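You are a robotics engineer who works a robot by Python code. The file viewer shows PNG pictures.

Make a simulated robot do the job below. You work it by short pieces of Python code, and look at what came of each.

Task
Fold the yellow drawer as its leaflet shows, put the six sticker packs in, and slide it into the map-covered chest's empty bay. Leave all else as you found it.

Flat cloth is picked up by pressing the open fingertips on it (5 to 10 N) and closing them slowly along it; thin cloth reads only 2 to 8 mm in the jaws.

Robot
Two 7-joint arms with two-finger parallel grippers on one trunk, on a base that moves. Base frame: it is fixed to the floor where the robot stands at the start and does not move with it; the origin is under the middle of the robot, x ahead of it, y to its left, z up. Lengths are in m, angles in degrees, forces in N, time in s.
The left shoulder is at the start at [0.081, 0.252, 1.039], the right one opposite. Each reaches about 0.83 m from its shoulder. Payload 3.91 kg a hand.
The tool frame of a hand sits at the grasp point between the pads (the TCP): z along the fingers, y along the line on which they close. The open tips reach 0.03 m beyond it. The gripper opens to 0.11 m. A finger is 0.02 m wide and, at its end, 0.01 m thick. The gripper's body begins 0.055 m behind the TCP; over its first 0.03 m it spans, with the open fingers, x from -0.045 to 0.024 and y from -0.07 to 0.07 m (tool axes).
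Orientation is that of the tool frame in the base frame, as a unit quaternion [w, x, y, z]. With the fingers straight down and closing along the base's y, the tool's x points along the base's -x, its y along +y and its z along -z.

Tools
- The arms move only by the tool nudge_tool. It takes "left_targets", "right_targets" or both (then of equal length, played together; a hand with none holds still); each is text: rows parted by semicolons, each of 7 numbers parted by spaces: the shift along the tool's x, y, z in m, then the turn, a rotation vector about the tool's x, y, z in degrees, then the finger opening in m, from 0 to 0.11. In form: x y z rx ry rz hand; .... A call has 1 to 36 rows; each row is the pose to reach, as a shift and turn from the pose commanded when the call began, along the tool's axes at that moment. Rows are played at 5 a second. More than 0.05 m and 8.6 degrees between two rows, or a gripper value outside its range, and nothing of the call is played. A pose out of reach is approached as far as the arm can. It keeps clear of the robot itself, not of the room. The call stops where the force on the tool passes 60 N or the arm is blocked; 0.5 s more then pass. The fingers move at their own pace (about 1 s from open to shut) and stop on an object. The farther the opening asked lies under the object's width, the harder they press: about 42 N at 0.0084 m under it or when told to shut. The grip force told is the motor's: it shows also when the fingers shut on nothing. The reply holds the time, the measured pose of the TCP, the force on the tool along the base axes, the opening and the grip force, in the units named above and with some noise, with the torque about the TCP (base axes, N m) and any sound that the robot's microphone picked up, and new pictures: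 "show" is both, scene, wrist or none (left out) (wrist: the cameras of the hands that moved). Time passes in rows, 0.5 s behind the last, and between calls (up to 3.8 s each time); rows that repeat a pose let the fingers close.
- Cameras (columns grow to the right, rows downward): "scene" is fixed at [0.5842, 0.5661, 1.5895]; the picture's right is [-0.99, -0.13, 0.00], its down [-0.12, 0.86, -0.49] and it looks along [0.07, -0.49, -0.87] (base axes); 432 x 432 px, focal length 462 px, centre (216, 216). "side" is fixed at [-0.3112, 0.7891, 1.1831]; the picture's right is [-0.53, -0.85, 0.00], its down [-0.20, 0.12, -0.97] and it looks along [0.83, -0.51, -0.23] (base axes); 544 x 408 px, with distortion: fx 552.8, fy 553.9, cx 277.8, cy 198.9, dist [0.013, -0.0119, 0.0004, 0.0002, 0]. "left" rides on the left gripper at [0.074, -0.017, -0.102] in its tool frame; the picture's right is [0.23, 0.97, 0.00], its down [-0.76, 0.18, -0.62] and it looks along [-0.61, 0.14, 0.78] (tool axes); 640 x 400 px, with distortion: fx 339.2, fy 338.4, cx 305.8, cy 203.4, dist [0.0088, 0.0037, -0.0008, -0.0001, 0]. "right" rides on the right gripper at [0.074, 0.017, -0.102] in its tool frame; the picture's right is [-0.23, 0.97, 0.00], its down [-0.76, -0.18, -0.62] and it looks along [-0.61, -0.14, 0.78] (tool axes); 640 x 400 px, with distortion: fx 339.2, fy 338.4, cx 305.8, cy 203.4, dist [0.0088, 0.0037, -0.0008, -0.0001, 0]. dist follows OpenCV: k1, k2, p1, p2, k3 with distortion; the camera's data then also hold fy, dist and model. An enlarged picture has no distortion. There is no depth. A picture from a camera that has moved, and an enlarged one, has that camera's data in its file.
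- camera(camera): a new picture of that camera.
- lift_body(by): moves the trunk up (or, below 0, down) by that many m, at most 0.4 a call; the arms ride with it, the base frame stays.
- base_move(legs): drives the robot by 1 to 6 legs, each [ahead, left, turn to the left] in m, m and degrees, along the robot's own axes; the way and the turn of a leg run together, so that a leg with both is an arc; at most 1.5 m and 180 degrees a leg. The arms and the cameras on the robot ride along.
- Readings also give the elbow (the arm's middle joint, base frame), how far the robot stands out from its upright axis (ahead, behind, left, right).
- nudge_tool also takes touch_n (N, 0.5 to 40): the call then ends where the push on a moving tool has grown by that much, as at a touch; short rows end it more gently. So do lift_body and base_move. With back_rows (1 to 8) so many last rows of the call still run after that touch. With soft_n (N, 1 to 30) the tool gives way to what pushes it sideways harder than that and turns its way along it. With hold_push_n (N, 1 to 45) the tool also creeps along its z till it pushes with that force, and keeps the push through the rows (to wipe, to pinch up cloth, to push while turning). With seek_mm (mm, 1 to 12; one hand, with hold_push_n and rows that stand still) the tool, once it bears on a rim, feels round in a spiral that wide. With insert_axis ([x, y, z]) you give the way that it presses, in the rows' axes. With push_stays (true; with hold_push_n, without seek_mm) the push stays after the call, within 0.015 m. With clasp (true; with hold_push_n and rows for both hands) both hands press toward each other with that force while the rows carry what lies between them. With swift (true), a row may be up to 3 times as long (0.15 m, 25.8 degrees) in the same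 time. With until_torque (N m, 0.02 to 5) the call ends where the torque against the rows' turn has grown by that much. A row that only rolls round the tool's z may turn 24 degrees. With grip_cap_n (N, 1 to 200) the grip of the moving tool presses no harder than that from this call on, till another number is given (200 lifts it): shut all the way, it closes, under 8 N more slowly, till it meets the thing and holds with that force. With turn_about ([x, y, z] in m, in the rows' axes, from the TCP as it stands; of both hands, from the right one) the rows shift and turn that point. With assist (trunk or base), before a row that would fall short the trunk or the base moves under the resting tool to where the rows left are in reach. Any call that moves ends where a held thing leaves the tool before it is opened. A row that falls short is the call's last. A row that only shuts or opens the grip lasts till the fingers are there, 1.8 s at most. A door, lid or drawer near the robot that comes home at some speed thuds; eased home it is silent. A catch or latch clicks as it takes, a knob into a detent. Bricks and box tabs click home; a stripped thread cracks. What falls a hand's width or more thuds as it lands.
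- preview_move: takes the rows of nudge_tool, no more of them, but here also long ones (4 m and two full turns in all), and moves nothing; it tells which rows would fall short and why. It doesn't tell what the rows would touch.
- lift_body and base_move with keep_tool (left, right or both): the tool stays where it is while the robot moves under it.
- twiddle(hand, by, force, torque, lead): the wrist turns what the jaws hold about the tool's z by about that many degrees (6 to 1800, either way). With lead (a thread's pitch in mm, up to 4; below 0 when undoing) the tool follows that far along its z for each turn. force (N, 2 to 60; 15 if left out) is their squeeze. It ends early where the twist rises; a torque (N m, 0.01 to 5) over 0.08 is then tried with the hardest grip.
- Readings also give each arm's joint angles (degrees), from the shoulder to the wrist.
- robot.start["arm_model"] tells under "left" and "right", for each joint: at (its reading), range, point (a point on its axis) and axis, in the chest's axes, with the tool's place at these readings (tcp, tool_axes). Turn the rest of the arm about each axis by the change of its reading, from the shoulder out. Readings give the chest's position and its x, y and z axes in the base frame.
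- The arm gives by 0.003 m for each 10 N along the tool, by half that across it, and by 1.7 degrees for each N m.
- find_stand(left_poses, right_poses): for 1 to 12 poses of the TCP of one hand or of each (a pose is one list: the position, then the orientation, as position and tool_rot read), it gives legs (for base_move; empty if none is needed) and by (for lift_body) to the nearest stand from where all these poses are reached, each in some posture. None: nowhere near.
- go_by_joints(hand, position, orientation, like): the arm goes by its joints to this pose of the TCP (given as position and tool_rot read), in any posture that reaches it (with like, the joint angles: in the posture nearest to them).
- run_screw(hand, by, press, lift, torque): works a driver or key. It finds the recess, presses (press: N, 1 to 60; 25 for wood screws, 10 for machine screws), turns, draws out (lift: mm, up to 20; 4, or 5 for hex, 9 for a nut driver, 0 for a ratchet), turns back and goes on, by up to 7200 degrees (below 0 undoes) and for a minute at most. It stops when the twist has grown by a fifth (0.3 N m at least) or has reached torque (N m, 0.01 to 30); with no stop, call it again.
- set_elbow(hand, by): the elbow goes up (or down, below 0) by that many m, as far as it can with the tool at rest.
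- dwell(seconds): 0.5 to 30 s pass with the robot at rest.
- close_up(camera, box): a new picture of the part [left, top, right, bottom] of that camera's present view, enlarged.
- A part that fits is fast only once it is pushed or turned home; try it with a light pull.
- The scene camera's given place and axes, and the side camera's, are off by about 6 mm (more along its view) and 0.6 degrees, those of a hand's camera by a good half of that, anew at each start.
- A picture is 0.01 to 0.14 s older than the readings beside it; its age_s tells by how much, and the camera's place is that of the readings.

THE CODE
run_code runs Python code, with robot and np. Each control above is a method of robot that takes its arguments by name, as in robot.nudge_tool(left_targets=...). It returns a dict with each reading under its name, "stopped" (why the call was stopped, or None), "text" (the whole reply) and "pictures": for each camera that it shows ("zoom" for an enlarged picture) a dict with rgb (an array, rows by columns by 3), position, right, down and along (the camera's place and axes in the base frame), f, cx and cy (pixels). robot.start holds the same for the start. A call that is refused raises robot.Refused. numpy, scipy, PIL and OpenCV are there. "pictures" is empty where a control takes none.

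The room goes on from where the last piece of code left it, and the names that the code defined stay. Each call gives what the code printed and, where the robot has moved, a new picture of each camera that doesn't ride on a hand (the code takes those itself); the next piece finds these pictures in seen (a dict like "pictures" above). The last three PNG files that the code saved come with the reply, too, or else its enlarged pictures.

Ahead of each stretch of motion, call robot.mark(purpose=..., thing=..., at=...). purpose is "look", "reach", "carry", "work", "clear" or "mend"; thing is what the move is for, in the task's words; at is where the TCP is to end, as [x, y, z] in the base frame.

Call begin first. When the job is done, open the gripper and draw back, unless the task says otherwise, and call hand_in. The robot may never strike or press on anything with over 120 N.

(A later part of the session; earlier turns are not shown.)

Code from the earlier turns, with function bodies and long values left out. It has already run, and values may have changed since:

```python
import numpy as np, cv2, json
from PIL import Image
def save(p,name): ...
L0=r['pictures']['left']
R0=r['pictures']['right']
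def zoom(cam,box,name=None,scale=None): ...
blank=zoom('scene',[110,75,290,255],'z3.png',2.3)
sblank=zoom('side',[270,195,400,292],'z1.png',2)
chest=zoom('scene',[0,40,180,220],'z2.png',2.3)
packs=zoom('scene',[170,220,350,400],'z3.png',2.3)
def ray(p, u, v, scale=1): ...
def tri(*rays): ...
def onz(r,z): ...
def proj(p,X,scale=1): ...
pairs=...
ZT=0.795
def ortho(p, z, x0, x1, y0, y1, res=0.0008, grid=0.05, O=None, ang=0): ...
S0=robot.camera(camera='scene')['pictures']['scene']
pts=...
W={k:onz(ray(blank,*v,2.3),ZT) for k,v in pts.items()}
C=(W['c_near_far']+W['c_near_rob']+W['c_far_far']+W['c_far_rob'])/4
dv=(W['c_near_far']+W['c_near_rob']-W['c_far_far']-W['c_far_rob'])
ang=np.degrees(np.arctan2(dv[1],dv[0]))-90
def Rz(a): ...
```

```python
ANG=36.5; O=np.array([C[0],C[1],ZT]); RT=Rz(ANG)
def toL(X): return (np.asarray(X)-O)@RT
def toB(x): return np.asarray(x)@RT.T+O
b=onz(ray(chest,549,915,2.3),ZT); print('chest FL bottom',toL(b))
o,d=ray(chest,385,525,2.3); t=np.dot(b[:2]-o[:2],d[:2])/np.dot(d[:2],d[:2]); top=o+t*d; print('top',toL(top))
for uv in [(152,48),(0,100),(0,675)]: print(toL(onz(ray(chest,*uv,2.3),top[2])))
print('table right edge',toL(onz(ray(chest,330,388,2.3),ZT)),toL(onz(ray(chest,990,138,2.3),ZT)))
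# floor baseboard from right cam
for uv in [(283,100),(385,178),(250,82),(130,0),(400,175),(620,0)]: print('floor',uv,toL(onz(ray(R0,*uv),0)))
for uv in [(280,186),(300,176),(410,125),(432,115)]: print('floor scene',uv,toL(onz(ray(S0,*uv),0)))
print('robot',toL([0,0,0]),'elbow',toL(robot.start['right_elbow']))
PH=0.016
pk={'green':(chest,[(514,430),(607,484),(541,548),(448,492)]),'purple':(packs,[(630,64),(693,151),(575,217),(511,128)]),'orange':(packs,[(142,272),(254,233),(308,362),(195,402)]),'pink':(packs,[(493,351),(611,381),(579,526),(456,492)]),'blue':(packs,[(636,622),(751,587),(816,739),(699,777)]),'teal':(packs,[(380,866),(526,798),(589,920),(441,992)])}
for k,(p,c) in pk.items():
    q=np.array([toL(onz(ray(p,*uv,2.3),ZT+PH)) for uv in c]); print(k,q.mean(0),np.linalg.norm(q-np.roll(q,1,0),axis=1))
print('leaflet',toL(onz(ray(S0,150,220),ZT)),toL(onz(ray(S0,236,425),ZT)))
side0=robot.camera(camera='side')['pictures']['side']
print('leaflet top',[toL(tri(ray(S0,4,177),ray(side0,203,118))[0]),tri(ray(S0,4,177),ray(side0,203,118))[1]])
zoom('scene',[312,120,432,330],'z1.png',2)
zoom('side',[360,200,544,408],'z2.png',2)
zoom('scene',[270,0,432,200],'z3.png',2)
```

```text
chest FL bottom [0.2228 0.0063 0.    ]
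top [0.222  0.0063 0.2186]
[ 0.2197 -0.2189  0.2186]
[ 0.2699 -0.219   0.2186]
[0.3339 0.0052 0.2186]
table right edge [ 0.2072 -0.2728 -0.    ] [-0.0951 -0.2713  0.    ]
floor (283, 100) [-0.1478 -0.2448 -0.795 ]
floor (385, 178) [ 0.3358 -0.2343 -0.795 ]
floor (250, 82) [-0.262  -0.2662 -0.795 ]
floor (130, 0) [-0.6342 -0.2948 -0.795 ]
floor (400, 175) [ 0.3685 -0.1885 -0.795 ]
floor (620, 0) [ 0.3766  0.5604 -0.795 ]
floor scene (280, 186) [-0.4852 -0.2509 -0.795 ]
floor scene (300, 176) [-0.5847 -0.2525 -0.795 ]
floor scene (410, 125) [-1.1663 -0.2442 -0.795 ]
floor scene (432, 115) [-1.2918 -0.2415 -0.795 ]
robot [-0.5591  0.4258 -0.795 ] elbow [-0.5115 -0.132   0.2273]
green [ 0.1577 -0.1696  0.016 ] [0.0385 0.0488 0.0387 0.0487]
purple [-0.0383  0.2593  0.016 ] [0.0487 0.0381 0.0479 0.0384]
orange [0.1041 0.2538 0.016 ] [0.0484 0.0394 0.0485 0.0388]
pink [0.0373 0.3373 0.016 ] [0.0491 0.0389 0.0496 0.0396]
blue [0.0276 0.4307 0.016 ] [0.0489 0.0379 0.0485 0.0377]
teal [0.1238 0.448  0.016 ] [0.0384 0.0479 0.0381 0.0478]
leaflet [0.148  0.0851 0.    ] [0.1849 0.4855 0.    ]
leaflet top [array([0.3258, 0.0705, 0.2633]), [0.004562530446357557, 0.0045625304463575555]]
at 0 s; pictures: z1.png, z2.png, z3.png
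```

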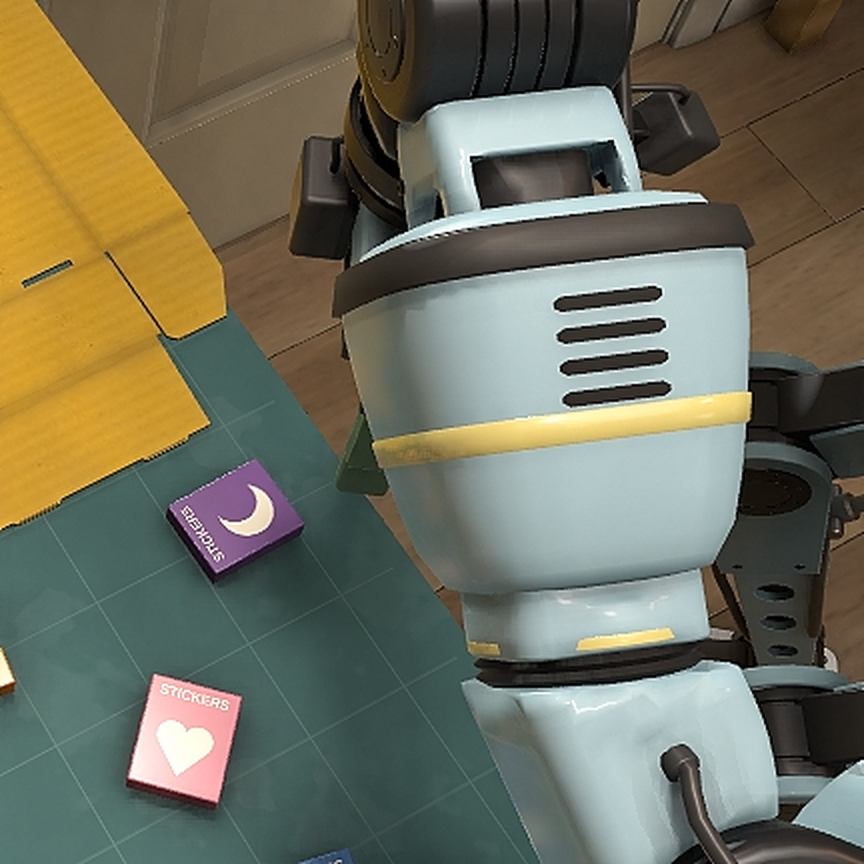

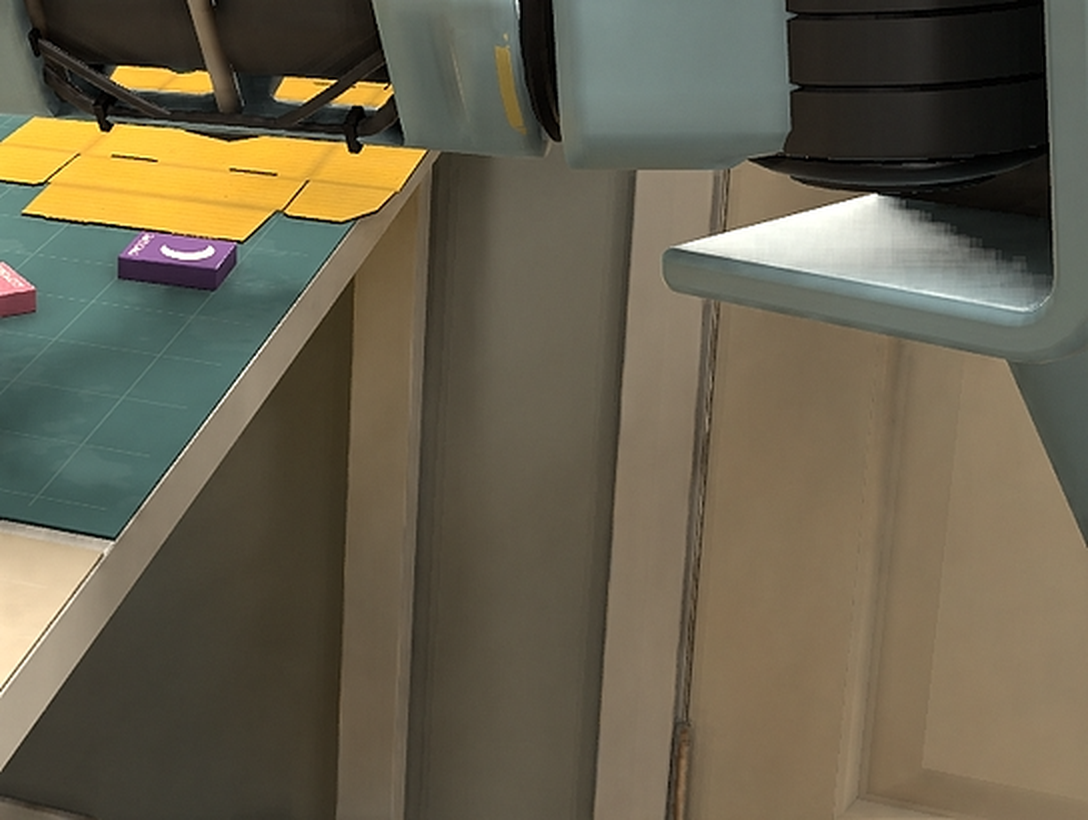

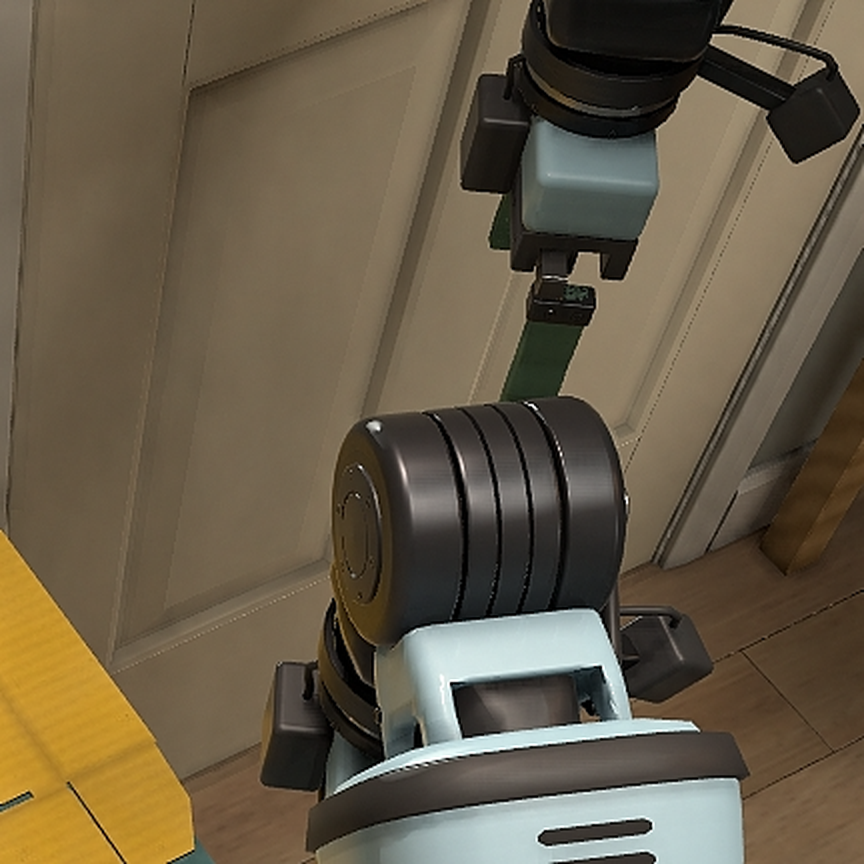

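```python
from scipy.spatial.transform import Rotation as Rot, Slerp
from scipy.optimize import least_squares
AM=robot.start['arm_model']
def q2R(q): return Rot.from_quat([q[1],q[2],q[3],q[0]]).as_matrix()
def R2q(R):
    x,y,z,w=Rot.from_matrix(R).as_quat(); return [float(w),float(x),float(y),float(z)]
def rv(a,deg):
    a=np.asarray(a,float); a=a/np.linalg.norm(a); t=np.radians(deg)
    K=np.array([[0,-a[2],a[1]],[a[2],0,-a[0]],[-a[1],a[0],0]]); return np.eye(3)+np.sin(t)*K+(1-np.cos(t))*K@K
def fk(h,q):
    m=AM[h]; R=np.eye(3); t=np.zeros(3); P=[]
    for i in range(7):
        p=np.array(m['point'][i]); P.append(R@p+t)
        Ri=rv(m['axis'][i],q[i]-m['at'][i]); t=R@(p-Ri@p)+t; R=R@Ri
    return R@np.array(m['tcp'])+t, R@np.array(m['tool_axes']).T, np.array(P)
st=robot.start
Rc=np.array(st['chest axes']).T; pc=np.array(st['chest position'])
for h in ('left','right'):
    p,R,P=fk(h,st[h+'_joint angles']); print(Rc@p+pc,R2q(Rc@R)); print(P@Rc.T+pc)
def ori(zdir,ydir):
    z=np.array(zdir,float); z/=np.linalg.norm(z); y=np.array(ydir,float); y-=z*(y@z); y/=np.linalg.norm(y); return np.c_[np.cross(y,z),y,z]
def pose7(p,R): return [float(v) for v in toB(p)]+R2q(RT@R)
dn=[0,0,-1]
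print(robot.find_stand(right_poses=[pose7([0,0,0.03],ori(dn,[1,0,0])),pose7([0,-0.12,0.05],ori(dn,[0,1,0])),pose7([-0.13,0,0],ori([1,0,0],[0,0,1]))],left_poses=[pose7([-0.06,0.1,0.04],ori(dn,[0,1,0])),pose7([-0.13,0.03,0.0],ori([1,-0.5,-0.5],[0,0,1]))]))
```

```text
[0.474  0.1547 0.9487] [0.00014398856362410158, -0.00037193648736442395, 0.9999999131563694, 0.00012090407990568464]
[[0.0807 0.182  1.0376]
 [0.0807 0.252  1.0376]
 [0.1629 0.3072 1.0249]
 [0.3712 0.4143 1.0074]
 [0.4236 0.3368 1.0498]
 [0.4739 0.1546 1.1387]
 [0.474  0.1547 1.0836]]
[ 0.4073 -0.145   0.9655] [-9.428357836043816e-05, 0.0006703726423648186, 0.9999996384954347, -0.0005145095989291403]
[[ 0.0807 -0.182   1.0376]
 [ 0.0807 -0.252   1.0376]
 [ 0.1623 -0.3087  1.0285]
 [ 0.3692 -0.4196  1.0203]
 [ 0.4015 -0.3338  1.0668]
 [ 0.4073 -0.1448  1.1556]
 [ 0.4073 -0.1448  1.1006]]
{'stopped': None, 'text': 'legs: [[0.225, 0.0, 0.0]]\nby: 0.0', 'legs': [[0.225, 0.0, 0.0]], 'by': 0.0, 'pictures': {}}
at 0 s; pictures: scene, side
```

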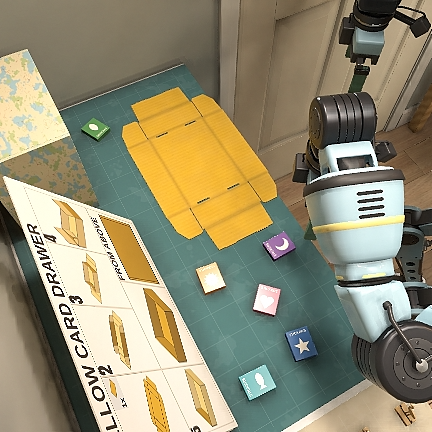

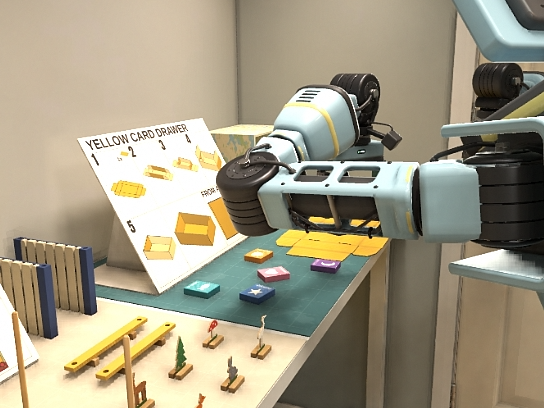

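```python
def chest_guess(x,y,hd,lift):
    # local stand -> chest pose in local frame
    bow=33.6*(1-lift/0.214); Rb=Rz(hd)
    return np.array([x,y,1.0487+lift-ZT])+Rb@np.array([0.064*(1-lift/0.3),0,0]), Rb@rv([0,1,0],bow)
def jac(h,q):
    m=AM[h]; R=np.eye(3); t=np.zeros(3); P=[];A=[]
    for i in range(7):
        p=np.array(m['point'][i]); P.append(R@p+t); A.append(R@np.array(m['axis'][i]))
        Ri=rv(m['axis'][i],q[i]-m['at'][i]); t=R@(p-Ri@p)+t; R=R@Ri
    e=R@np.array(m['tcp'])+t; P=np.array(P);A=np.array(A)
    return e,R@np.array(m['tool_axes']).T,P,np.r_[np.cross(A,e-P).T,0.2*A.T]
def ik(h,ch,p,R,q0,it=40):
    pcs,Rcs=ch; pt=Rcs.T@(np.asarray(p)-pcs); Rt=Rcs.T@R
    lo,hi=np.array(AM[h]['range']).T; q=np.clip(np.array(q0,float),lo,hi)
    for _ in range(it):
        e,Re,P,J=jac(h,q); er=np.r_[pt-e,0.2*Rot.from_matrix(Rt@Re.T).as_rotvec()]
        if np.linalg.norm(er)<3e-4: break
        dq=J.T@np.linalg.solve(J@J.T+1e-4*np.eye(6),er)
        bad=((q<=lo+1e-6)&(dq<0))|((q>=hi-1e-6)&(dq>0))
        if bad.any():
            J=J*(~bad); dq=J.T@np.linalg.solve(J@J.T+1e-4*np.eye(6),er)
        dq=np.degrees(dq); dq*=min(1,25/(np.abs(dq).max()+1e-9)); q=np.clip(q+dq,lo,hi)
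    return q,np.linalg.norm(er),P@Rcs.T+pcs
rng=np.random.default_rng(0)
def sols(h,ch,p,R,n=14):
    out=[]
    for k in range(n):
        q0=[rng.uniform(0,120),rng.uniform(0,60),rng.uniform(-80,30),rng.uniform(50,120),rng.uniform(-120,60),rng.uniform(-100,110),rng.uniform(-120,120)]
        q,e,P=ik(h,ch,p,R,q0,25)
        if e<1e-3: out.append((q,P))
    return out
def tipPose(tip,z,y):
    R=ori(z,y); return np.array(tip)-0.03*R[:,2],R
keysR={'pinchA':tipPose([-0.106,0,0],[1,0,0],[0,0,1]),'Aup':tipPose([-0.066,0,0.04],dn,[1,0,0]),'turned':tipPose([0.0,0,0.04],dn,[1,0,0]),
 'flap':tipPose([-0.11,-0.15,-0.01],[1,0,-0.6],[0,1,0]),'rollT':tipPose([-0.06,-0.09,0.06],[0,0.5,-0.87],[0,1,0]),'lock':tipPose([-0.06,-0.1,0.02],dn,[0,1,0]),'green':tipPose([0.158,-0.17,0.003],[0.4,-0.2,-1],[0,1,0])}
keysL={'lock':tipPose([-0.06,0.1,0.02],dn,[0,1,0]),'B':tipPose([-0.16,0.04,-0.01],[1,-0.5,-0.6],[0,1,0]),'flap':tipPose([-0.11,0.15,-0.01],[1,-0.3,-0.6],[0,1,0]),'teal':tipPose([0.124,0.448,0.003],dn,[0,1,0]),'purple':tipPose([-0.04,0.26,0.003],dn,[0,1,0]),'drop':tipPose([-0.06,-0.05,0.02],dn,[0,1,0])}
import time; t0=time.time()
for stand in [(-0.45,0.3,-20,0.0),(-0.45,0.3,-20,0.18),(-0.45,0.25,-5,0.18)]:
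    ch=chest_guess(*stand); print(stand)
    for h,ks in (('right',keysR),('left',keysL)):
        for k,(p,R) in ks.items():
            s=sols(h,ch,p,R,10)
            if not s: print('  ',h,k,'none'); continue
            ey=[P[3][1] for q,P in s]; i=int(np.argmax(ey)) if h=='right' else int(np.argmin([P[3][2] for q,P in s]))
            print('  ',h,k,len(s),'elbow y %.2f..%.2f'%(min(ey),max(ey)),s[i][1][3].round(2),s[i][0].round(0))
print(time.time()-t0)
```

```text
(-0.45, 0.3, -20, 0.0)
   right pinchA 10 elbow y -0.24..0.20 [-0.56  0.2  -0.03] [ -0. -22.   8. 139.  64. -43.  16.]
   right Aup 6 elbow y -0.23..-0.21 [-0.26 -0.21  0.14] [ 100.   33.  -58.  115.   78. -115.  143.]
   right turned 5 elbow y -0.19..-0.18 [-0.22 -0.18  0.14] [ 101.   25.  -57.   99. -108.  115.  -46.]
   right flap 10 elbow y -0.29..0.04 [-0.44  0.04 -0.09] [ 32.  -5.  31. 139.  39. -90. -35.]
   right rollT 6 elbow y -0.28..-0.24 [-0.33 -0.24  0.1 ] [  85.   42.  -31.   98.   94. -110.   28.]
   right lock 7 elbow y -0.26..-0.21 [-0.3  -0.21  0.4 ] [ 162.   35. -143.  109.  115.  -56.   31.]
   right green 8 elbow y -0.20..0.01 [-0.17  0.01  0.08] [ 89. -14.  17.  68. -24. -95. -29.]
   left lock 6 elbow y 0.38..0.40 [0.01 0.39 0.15] [ 107.    3.  -73.   97. -105.  108.  -71.]
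   left B 9 elbow y 0.35..0.39 [-0.32  0.39 -0.07] [ 35. -17. -75. 111. -58. -91.  60.]
   left flap 8 elbow y 0.28..0.45 [-0.32  0.45 -0.08] [ 30.  -7. -68. 128. -61. -94.  51.]
   left teal 8 elbow y 0.68..0.72 [-0.04  0.68  0.1 ] [  79.   51.  -34.  110.   69. -115.   61.]
   left purple 6 elbow y 0.54..0.56 [0.02 0.54 0.12] [  97.   29.  -65.  124.   76. -112.  108.]
   left drop none
(-0.45, 0.3, -20, 0.18)
   right pinchA 10 elbow y -0.14..0.14 [-0.57  0.14  0.12] [-19. -11.   8.  98. -70.  35. 148.]
   right Aup 5 elbow y -0.20..-0.10 [-0.34 -0.1   0.17] [  38.   19.  -39.   99. -144.  111.  -67.]
   right turned 10 elbow y -0.16..0.10 [-0.28  0.1   0.18] [  36.  -22.    6.   81.  -24. -110.   68.]
   right flap 10 elbow y -0.26..-0.01 [-0.57 -0.01  0.11] [ -10.   13.   10.  107. -131.   43.  140.]
   right rollT 6 elbow y -0.24..-0.16 [-0.36 -0.16  0.2 ] [  40.   28.  -24.   79.   68. -104.    3.]
   right lock 9 elbow y -0.22..0.09 [-0.29  0.09  0.17] [  34.  -21.   22.   90.  -29. -109.  -42.]
   right green 10 elbow y -0.07..-0.03 [-0.2  -0.03  0.29] [ 65.  -7.  25.  22. 152.  55. 160.]
   left lock 8 elbow y 0.34..0.41 [-0.24  0.34  0.16] [  28.  -23.  -29.   79.   -8. -110.   53.]
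   left B 7 elbow y 0.41..0.43 [-0.26  0.43  0.12] [ 20.  -7. -84.  83. -47. -80.  96.]
   left flap 8 elbow y 0.43..0.51 [-0.33  0.51  0.1 ] [  3.   3. -64. 100. -58. -73.  81.]
   left teal 9 elbow y 0.35..0.68 [-0.17  0.36  0.18] [  40.  -21.   43.   89.  -38. -102.  -20.]
   left purple 10 elbow y 0.38..0.57 [-0.29  0.41  0.12] [  12.  -16.  -13.  105.  -15. -115.   29.]
   left drop none
(-0.45, 0.25, -5, 0.18)
   right pinchA 10 elbow y -0.21..0.13 [-0.56  0.13  0.16] [-27. -23.  19. 104. 118. -38. -43.]
   right Aup 4 elbow y -0.25..-0.19 [-0.15 -0.19  0.49] [ 111.   32. -144.  114.  -96.   43.  -17.]
   right turned 10 elbow y -0.23..0.10 [-0.27  0.1   0.16] [  28.  -23.   15.   99.  -29. -114.   66.]
   right flap 10 elbow y -0.24..0.10 [-0.48  0.1   0.12] [-10. -21.  46. 118.  49. -62. -67.]
   right rollT 8 elbow y -0.32..0.06 [-0.1   0.06  0.41] [ 94. -21. 120. 101. -81. -90. -88.]
   right lock 9 elbow y -0.26..0.09 [-0.29  0.09  0.14] [  25.  -21.   31.  108.  -30. -113.  -43.]
   right green 8 elbow y -0.22..0.04 [-0.18  0.04  0.21] [ 49. -15.  44.  67. -33. -70. -35.]
   left lock 9 elbow y 0.34..0.40 [-0.25  0.34  0.17] [  31.  -23.  -41.   74.    1. -108.   52.]
   left B 8 elbow y 0.36..0.43 [-0.35  0.43  0.11] [ 11.  -5. -82.  88. -52. -67.  85.]
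   left flap 6 elbow y 0.37..0.51 [-0.42  0.49  0.1 ] [ -3.   3. -62. 102. -56. -59.  70.]
   left teal 10 elbow y 0.37..0.63 [-0.18  0.4   0.19] [  41.  -16.   24.   73.  -27. -102.  -12.]
   left purple 9 elbow y 0.36..0.56 [-0.23  0.48  0.13] [  28.    3.  -42.   98.   19. -112.   51.]
   left drop none
4.4027204513549805
at 0 s; pictures: none, as the robot has not moved
```

```python
print(robot.preview_move(right_targets='0 0 0.05 0 0 0 0.11'))
ST=dict(robot.start)
def upd(r):
    for k,v in r.items():
        if k not in ('pictures',): ST[k]=v
    return r
def cur(h):
    return toL(ST[h+'_position']), RT.T@q2R(ST[h+'_tool_rot'])
def chestL(): return toL(ST['chest position']), RT.T@np.array(ST['chest axes']).T
def rep(r,hs=('left','right')):
    print('t',r.get('time'),'stopped:',r.get('stopped'))
    for h in hs:
        p,R=cur(h); print(h,'tcp',p,'tip',p+0.03*R[:,2],'z',R[:,2].round(3),'y',R[:,1].round(3),'\n    F',(np.array(ST[h+'_contact_force'])@RT).round(1),'T',(np.array(ST[h+'_ft_torque'])@RT).round(2),'open',ST[h+'_opening'],'grip',ST[h+'_grasp_force'],'elbow',toL(ST[h+'_elbow']).round(3),'q',ST[h+'_joint angles'])
    known=('time','left_','right_','trunk','robot x','stands','chest')
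    for l in r['text'].split('\n'):
        if not l.startswith(known): print('  |',l)
robot.mark(purpose='reach',thing='yellow drawer blank',at=list(ST['right_position']))
r=upd(robot.lift_body(by=0.2,keep_tool='both')); print(r['text']); rep(r)
```

```text
{'stopped': None, 'text': 'every row is in reach', 'every row is in reach': '', 'pictures': {}}
time: 3.7
left_position: [0.4737, 0.1557, 0.9475]
left_tool_rot: [-0.001, -0.001, 1.0, 0.0]
left_contact_force: [-0.9, -0.1, 1.6]
left_ft_torque: [0.0, 0.0, 0.0]
left_opening: 0.1101
left_grasp_force: 0.0
left_joint angles: [80.3, 32.6, -80.1, 94.0, -107.1, 89.9, -120.0]
left_elbow: [0.2958, 0.4072, 1.1511]
right_position: [0.4071, -0.1431, 0.9659]
right_tool_rot: [-0.001, 0.0, 1.0, 0.0]
right_contact_force: [-0.2, 0.3, -0.3]
right_ft_torque: [-0.01, 0.01, 0.02]
right_opening: 0.1099
right_grasp_force: 0.2
right_joint angles: [81.3, 36.8, -82.1, 110.3, -105.9, 91.6, -107.9]
right_elbow: [0.2834, -0.4281, 1.1558]
trunk travel left (down, up): [-0.5, 0.014]
robot x, y, heading: [-0.0022, -0.0023, -0.2]
stands out: [0.525, 0.28, 0.477, 0.494]
chest position: [-0.0024, 0.0, 1.2516]
chest axes: [[0.9823, 0.0, -0.1876], [0.0, 1.0, 0.0], [0.1876, 0.0, 0.9823]]
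t 3.7 stopped: None
left tcp [-0.0857  0.2692  0.1525] tip [-0.0857  0.2692  0.1225] z [-0.002  0.001 -1.   ] y [0.593 0.805 0.   ] 
    F [-0.8  0.5  1.6] T [0. 0. 0.] open 0.1101 grip 0.0 elbow [-0.079  0.577  0.356] q [80.3, 32.6, -80.1, 94.0, -107.1, 89.9, -120.0]
right tcp [-0.3169  0.0686  0.1709] tip [-0.317   0.0686  0.1409] z [-0.002  0.001 -1.   ] y [0.595 0.804 0.   ] 
    F [ 0.   0.4 -0.3] T [-0.    0.01  0.02] open 0.1099 grip 0.2 elbow [-0.586 -0.087  0.361] q [81.3, 36.8, -82.1, 110.3, -105.9, 91.6, -107.9]
at 4 s; pictures: scene, side
```

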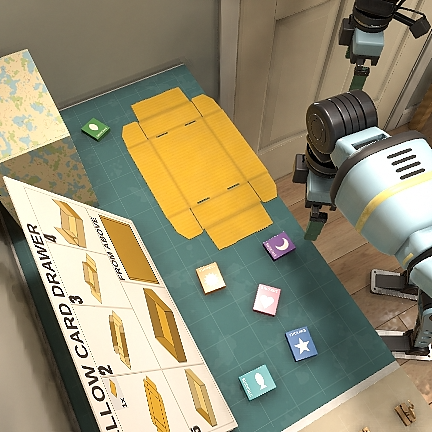

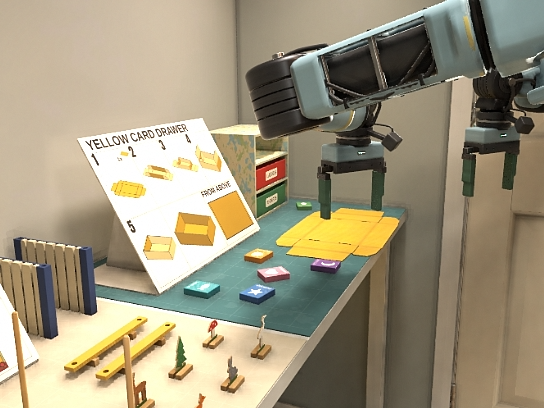

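```python
sch=zoom('side',[200,118,330,215],'z1.png',2)
sbl=zoom('side',[265,170,415,282],'z2.png',2)
sfi=zoom('side',[300,120,420,230],'z3.png',2)
```

```text
at 4 s; pictures: z1.png, z2.png, z3.png
```

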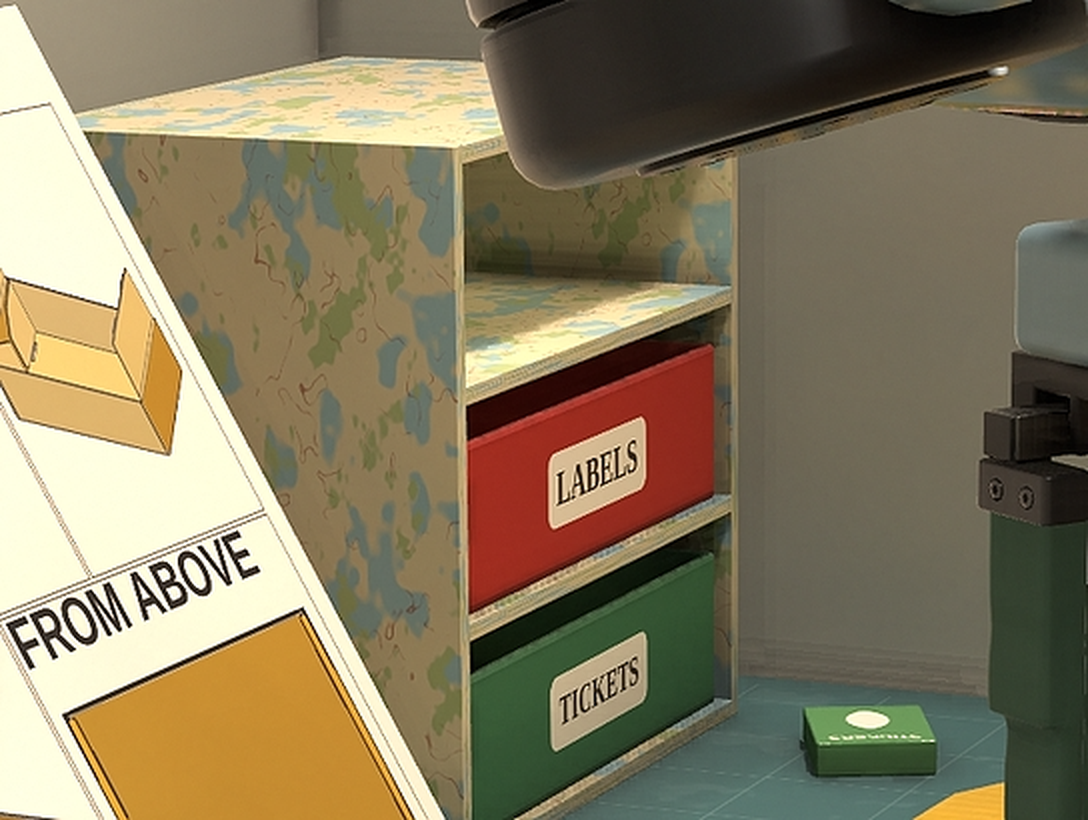

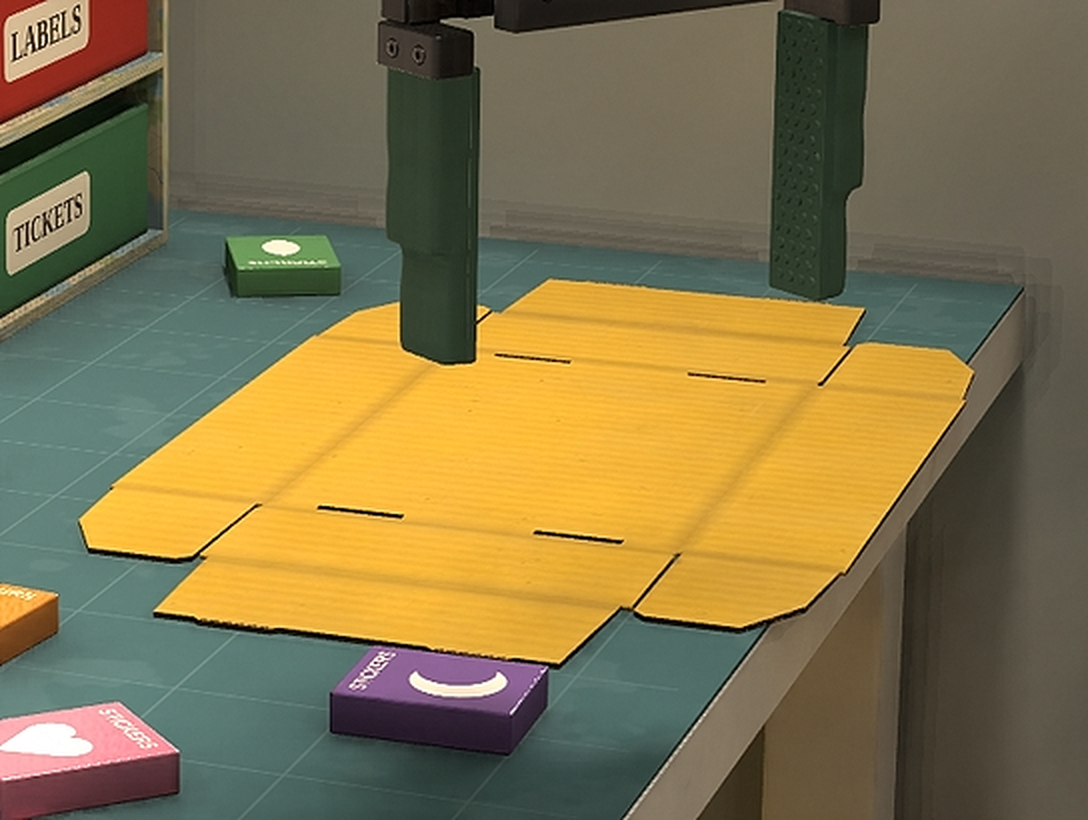

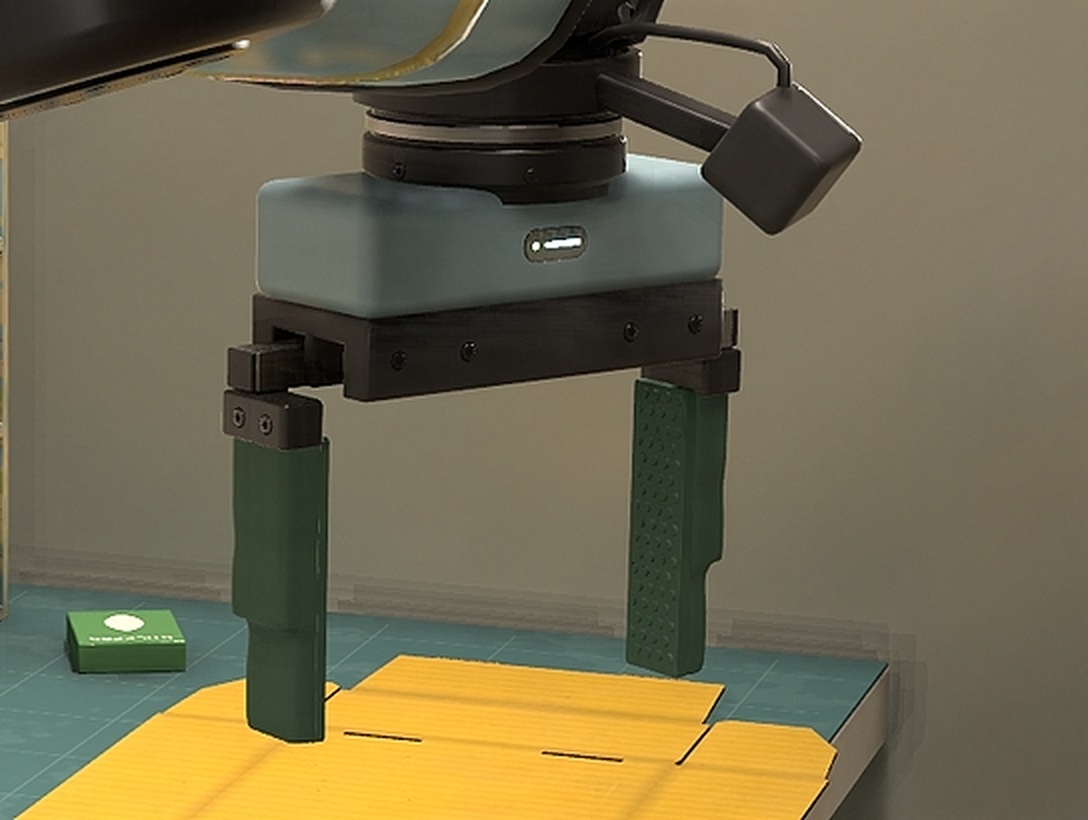

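```python
def tipcorners(h,op=None):
    p=np.array(ST[h+'_position']); R=q2R(ST[h+'_tool_rot']); op=ST[h+'_opening'] if op is None else op
    return {(sx,sy,t):p+R@np.array([sx*0.01,sy*(op/2+t*0.01),0.03]) for sx in (-1,1) for sy in (-1,1) for t in (0,1)}
def overlay(p,pts,scale,name=None,col=(255,0,0)):
    im=np.array(Image.fromarray(p['rgb']).resize((int(p['rgb'].shape[1]*scale),int(p['rgb'].shape[0]*scale)),Image.LANCZOS))
    if len(pts):
        for u,v in proj(p,np.array(pts),scale):
            if abs(u)<5000 and abs(v)<5000: cv2.drawMarker(im,(int(round(u)),int(round(v))),col,cv2.MARKER_CROSS,7,1)
    if name: Image.fromarray(im).save(name)
    return im
tc=list(tipcorners('left').values())+list(tipcorners('right').values())
c1=zoom('scene',[285,180,357,252]); c2=zoom('scene',[335,35,407,107]); c3=zoom('side',[445,140,535,207])
Image.fromarray(np.hstack([overlay(c1,tc,1.5),overlay(c2,tc,1.5)])).save('z1.png')
Image.fromarray(np.vstack([overlay(sbl,tc+list(W.values()),2)[200:700],overlay(c3,tc,2)[300:800]])).save('z2.png')
L1=robot.camera(camera='left')['pictures']['left']; R1=robot.camera(camera='right')['pictures']['right']
Image.fromarray(np.vstack([overlay(L1,tc[:8]+list(W.values()),2)[:560],overlay(R1,tc[8:]+list(W.values()),2)[:560]])).save('z3.png')
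for k,v in tipcorners('left').items(): print('L',k,proj(c1,v,1.5)[0].round(1),proj(sbl,v,2)[0].round(1),proj(L1,v,2)[0].round(1))
for k,v in tipcorners('right').items(): print('R',k,proj(c2,v,1.5)[0].round(1),proj(c3,v,2)[0].round(1),proj(R1,v,2)[0].round(1))
```

```text
L (-1, -1, 0) [212.1  19.1] [715. 268.] [363.2 293.8]
L (-1, -1, 1) [213.7 -23.3] [743.6 263.1] [315.9 284.4]
L (-1, 1, 0) [192.1 523.3] [380.3 325. ] [828.9 385.1]
L (-1, 1, 1) [190.2 572.7] [348.  330.5] [867.  392.6]
L (1, -1, 0) [316.1  30.3] [764.9 283.9] [363.5 208.1]
L (1, -1, 1) [317.1 -12.3] [793.8 278.8] [311.8 197. ]
L (1, 1, 0) [303.5 536.1] [427.5 342.7] [866.6 315.6]
L (1, 1, 1) [302.3 585.7] [395.  348.4] [907.3 324.2]
R (-1, -1, 0) [122.3 207. ] [593.5 561.5] [399.2 388.3]
R (-1, -1, 1) [121.9 176.1] [630.7 555.1] [361.1 395.7]
R (-1, 1, 0) [126.2 569.8] [161.2 635.9] [864.4 296.7]
R (-1, 1, 1) [126.6 605.1] [119.7 643.1] [911.7 287.3]
R (1, -1, 0) [212.7 215.2] [692.8 582.4] [361.8 319. ]
R (1, -1, 1) [211.9 184.2] [730.2 575.8] [320.9 327.7]
R (1, 1, 0) [222.2 579.1] [259.1 659. ] [864.4 211.4]
R (1, 1, 1) [223.1 614.4] [217.4 666.3] [916.  200.2]
at 4 s; pictures: z1.png, z2.png, z3.png
```

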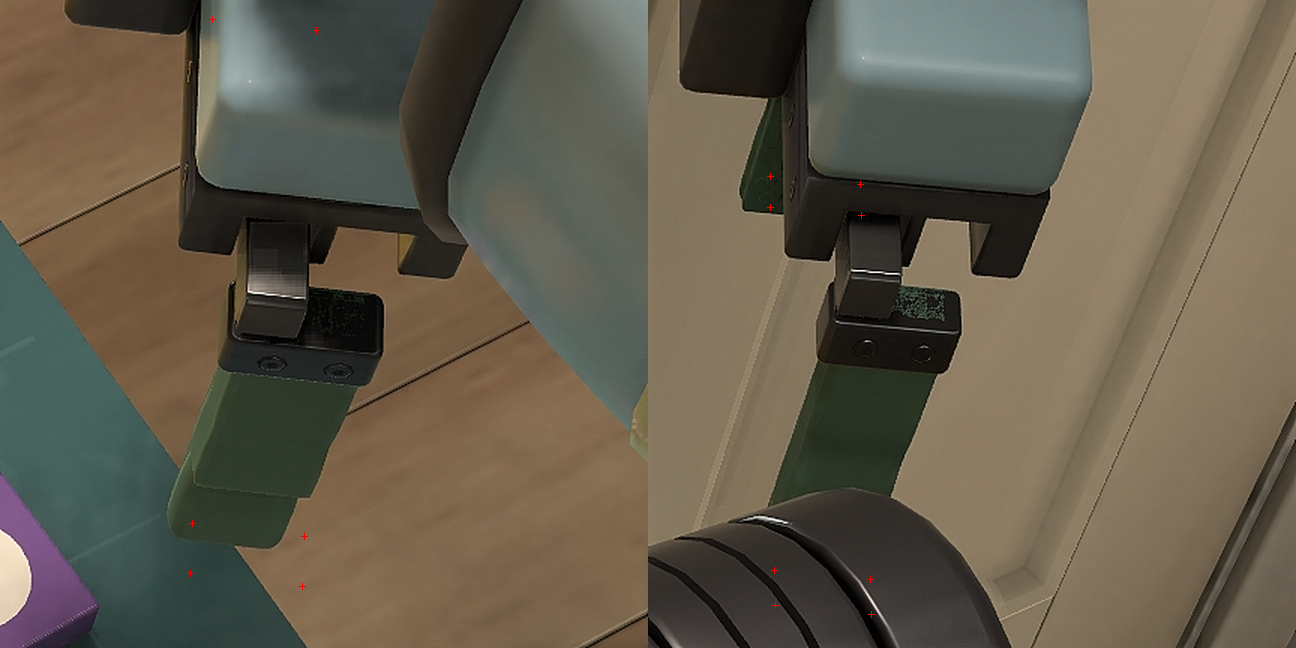

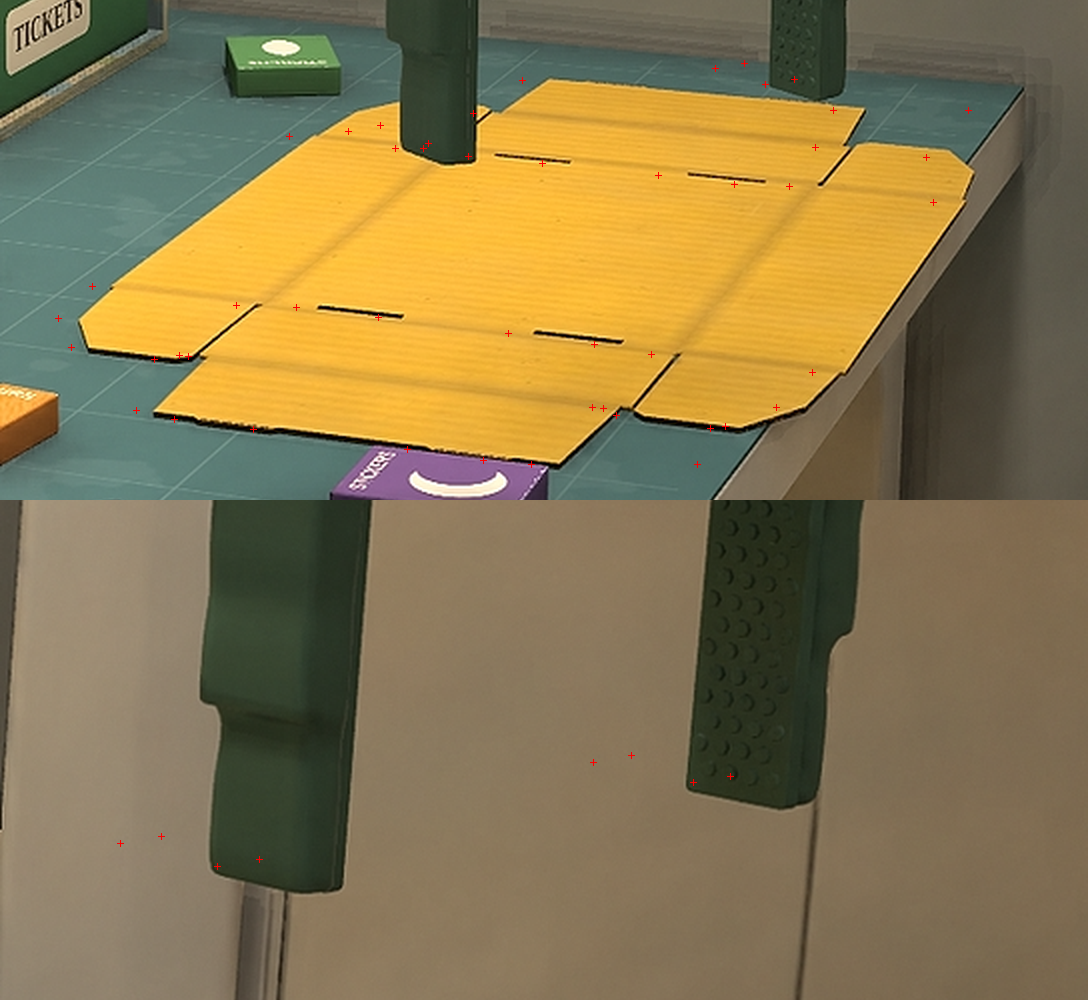

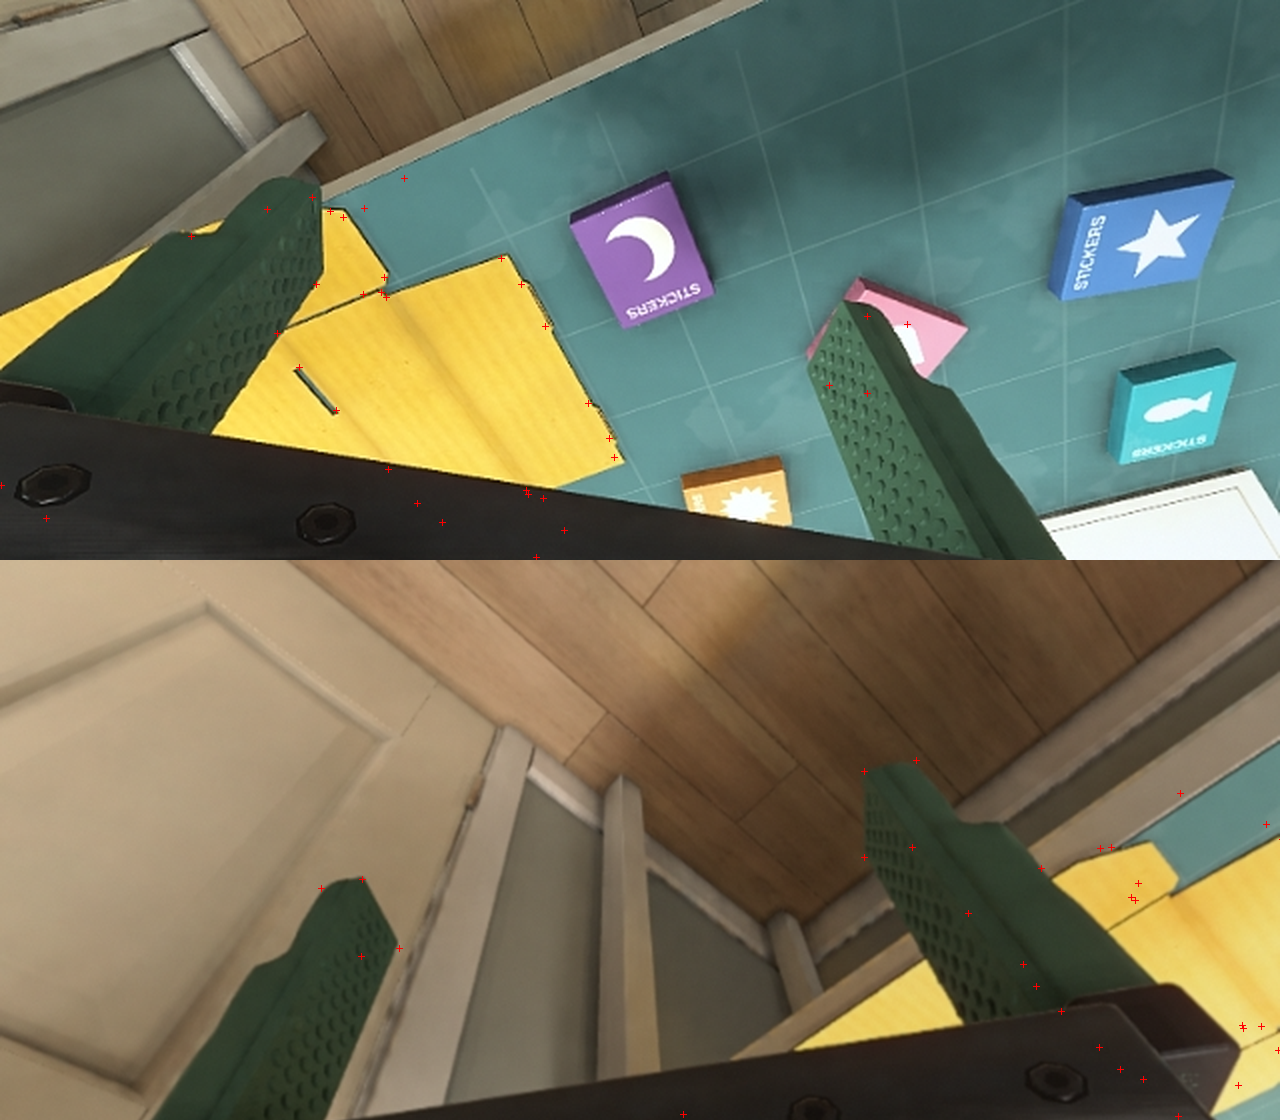

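```python
CAMS=['scene','side','left','right']; CORR={c:np.zeros(6) for c in CAMS}
def fix(p,cam,corr=None):
    c=CORR[cam] if corr is None else corr
    M=np.c_[p['right'],p['down'],p['along']]; U,_,Vt=np.linalg.svd(M); M=U@Vt
    q=dict(p); q['position']=np.array(p['position'])+M@c[:3]; M=M@Rot.from_rotvec(c[3:]).as_matrix()
    q['right'],q['down'],q['along']=M.T; return q
OBS=[]  # cam,pic,uv,scale,point(name or xyz),sigma px(scaled)
tl=tipcorners('left'); tr=tipcorners('right')
def ob(cam,pic,scale,d,sig):
    for k,uv in d: OBS.append((cam,pic,uv,scale,k,sig))
ob('scene',c1,1.5,[(tl[(-1,1,1)],(163,540)),(tl[(1,1,1)],(277,552))],6); ob('scene',c2,1.5,[(tr[(-1,-1,0)],(94,210))],5)
ob('side',sbl,2,[(tl[(-1,-1,0)],(769,287)),(tl[(1,-1,0)],(816,301)),(tl[(1,-1,1)],(845,297)),(tl[(-1,1,1)],(400,348)),(tl[(1,1,1)],(447,366)),(tl[(1,1,0)],(477,360))],4)
ob('side',c3,2,[(tr[(-1,-1,0)],(686,590)),(tr[(1,-1,0)],(784,610)),(tr[(-1,1,1)],(208,671)),(tr[(1,1,0)],(343,689))],6)
ob('left',L1,2,[(tl[(-1,-1,0)],(324,272)),(tl[(1,-1,0)],(321,184)),(tl[(-1,1,0)],(807,369)),(tl[(1,1,0)],(845,301))],3)
ob('right',R1,2,[(tr[(-1,-1,0)],(398,383)),(tr[(1,-1,0)],(362,316)),(tr[(-1,1,0)],(864,290)),(tr[(1,1,0)],(864,208))],3)
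sb=dict(c_near_far=(258,504),c_near_rob=(680,553),c_far_rob=(820,384),tipNf=(155,612),tipNr=(556,662),tipFf=(548,279),tipFr=(865,309),earFN2=(89,547),earRN2=(742,626),sideF_N=(112,487),sideR_N=(846,573),slot1a=(318,507),slot1b=(403,516),slot2a=(535,532),slot2b=(622,541),slot3a=(496,355),slot3b=(570,361),slot4a=(689,374),slot4b=(765,381))
ob('side',sbl,2,[('c:'+k,v) for k,v in sb.items()],2); ob('scene',blank,2.3,[('c:'+k,pts[k]) for k in sb],2)
ob('left',L1,2,[('c:tipNr',(508,254)),('c:tipNf',(624,461)),('c:earRN2',(345,208)),('c:slot2b',(296,369)),('c:slot2a',(336,414))],2)
ob('right',R1,2,[('c:earRN2',(1152,283))],3)
for k,l1 in dict(purple=[(570,225),(666,182),(714,296),(622,329)],blue=[(1060,300),(1082,207),(1234,181),(1203,281)],teal=[(1121,464),(1131,381),(1236,361),(1214,444)]).items():
    ob('left',L1,2,[('p:%s%d'%(k,i),uv) for i,uv in enumerate(l1)],2); ob('scene',packs,2.3,[('p:%s%d'%(k,i),uv) for i,uv in enumerate(pk[k][1])],2)
ob('side',sbl,2,[('p:purple%d'%i,uv) for i,uv in enumerate([(548,668),(512,713),(331,695),(372,650)])],3)
ob('side',sch,2,[('p:green%d'%i,uv) for i,uv in enumerate([(920,705),(936,742),(817,743),(803,707)])],3); ob('scene',chest,2.3,[('p:green%d'%i,uv) for i,uv in enumerate(pk['green'][1])],2)
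ob('side',sch,2,[('x:chestTL',(458,150))],3); ob('scene',chest,2.3,[('x:chestTL',(385,525))],2)
ZPRIOR=None
def BA():
    names=sorted({o[4] for o in OBS if isinstance(o[4],str)})
    X0=[]
    for n in names: X0.append(tri(*[ray(fix(o[1],o[0]),*o[2],o[3]) for o in OBS if isinstance(o[4],str) and o[4]==n])[0])
    x0=np.r_[np.concatenate([CORR[c] for c in CAMS]),0.795,0.81,np.ravel(X0)]
    def res(x):
        cs={c:x[6*i:6*i+6] for i,c in enumerate(CAMS)}; P=dict(zip(names,x[26:].reshape(-1,3))); out=[]; cache={}
        for cam,pic,uv,s,k,sig in OBS:
            if id(pic) not in cache: cache[id(pic)]=fix(pic,cam,cs[cam])
            out+=list((proj(cache[id(pic)],P[k] if isinstance(k,str) else k,s)[0]-uv)/sig)
        for n in names:
            if n[0]=='c': out.append((P[n][2]-x[24])/0.0002)
            if n[0]=='p': out.append((P[n][2]-x[25])/0.0002)
        for c in CAMS:
            f=1 if c in('scene','side') else 0.6
            out+=list(cs[c][:3]/(np.array([0.005,0.005,0.008])*f))+list(cs[c][3:]/np.radians(0.5*f))
        if ZPRIOR: out.append((x[24]-ZPRIOR)/0.0005)
        return np.array(out)
    s=least_squares(res,x0,x_scale=0.001); x=s.x
    for i,c in enumerate(CAMS): CORR[c]=x[6*i:6*i+6]; print(c,(CORR[c][:3]*1000).round(1),np.degrees(CORR[c][3:]).round(2))
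    cov=np.linalg.inv(s.jac.T@s.jac)
    print('card z',x[24],'+-',np.sqrt(cov[24,24]),'pack z',x[25],'rms',np.sqrt(np.mean(s.fun**2)))
    for i,o in enumerate(OBS):
        if np.abs(s.fun[2*i:2*i+2]).max()>2: print('  big',o[0],o[4],s.fun[2*i:2*i+2])
    return dict(zip(names,x[26:].reshape(-1,3))),x[24],x[25]
PB,zc,zp=BA()
bf=fix(blank,'scene'); W={k:onz(ray(bf,*v,2.3),zc) for k,v in pts.items()}
C=(W['tipNf']+W['tipNr']+W['tipFf']+W['tipFr'])/4
dv=(W['tipNf']+W['tipNr']-W['tipFf']-W['tipFr']); ang=np.degrees(np.arctan2(dv[1],dv[0]))-90; print(C,ang)
for k,v in W.items(): print(k,(Rz(ang).T@(v-C))[:2],end='; ')
```

```text
scene [ -0.7   4.9 -15.3] [-0.03  0.14  0.  ]
side [-5.1 -2.   2.4] [ 0.15 -0.41  0.05]
left [5.9 3.5 3.3] [-0.03  0.25 -0.11]
right [ 0.2  1.  -0. ] [ 0.01 -0.02 -0.03]
card z 0.8036220826645237 +- 0.0005830954976577125 pack z 0.8126986976594653 rms 0.4826124936236517
  big left p:teal1 [1.2606 2.0799]
[0.6999 0.0004 0.8036] 36.42152738724832
c_near_far [0.0671 0.1006]; c_near_rob [-0.0673  0.0997]; c_far_far [ 0.0673 -0.0999]; c_far_rob [-0.0672 -0.0992]; tipNf [0.0601 0.207 ]; tipNr [-0.0601  0.2082]; tipFf [ 0.0604 -0.2076]; tipFr [-0.0604 -0.2076]; sideF_N [0.117  0.0991]; sideF_F [ 0.1176 -0.0976]; sideR_N [-0.1168  0.0989]; sideR_F [-0.1175 -0.098 ]; earFN1 [0.1145 0.1341]; earFN2 [0.0996 0.1597]; earFN3 [0.072  0.1606]; earFN4 [0.0666 0.1541]; earRN1 [-0.1138  0.1345]; earRN2 [-0.0998  0.1599]; earRN3 [-0.0718  0.1591]; earRN4 [-0.0665  0.1538]; topNf [0.0632 0.1546]; topNr [-0.0633  0.154 ]; topFf [ 0.0641 -0.1532]; topFr [-0.0649 -0.1533]; slot1a [0.0487 0.0958]; slot1b [0.0212 0.0963]; slot2a [-0.0211  0.0961]; slot2b [-0.0487  0.0966]; slot3a [ 0.049  -0.0961]; slot3b [ 0.0213 -0.096 ]; slot4a [-0.0209 -0.0963]; slot4b [-0.0483 -0.0956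]; edge1 [-0.1075 -0.2263]; edge2 [-0.1046 -0.1559]; edge3 [-0.1037  0.1565]; edge4 [-0.1034  0.1906]; tab1 [0.047  0.2098]; tab2 [0.0229 0.2095]; tab3 [-0.0238  0.2097]; tab4 [-0.0465  0.2099];
at 4 s; pictures: none, as the robot has not moved
```

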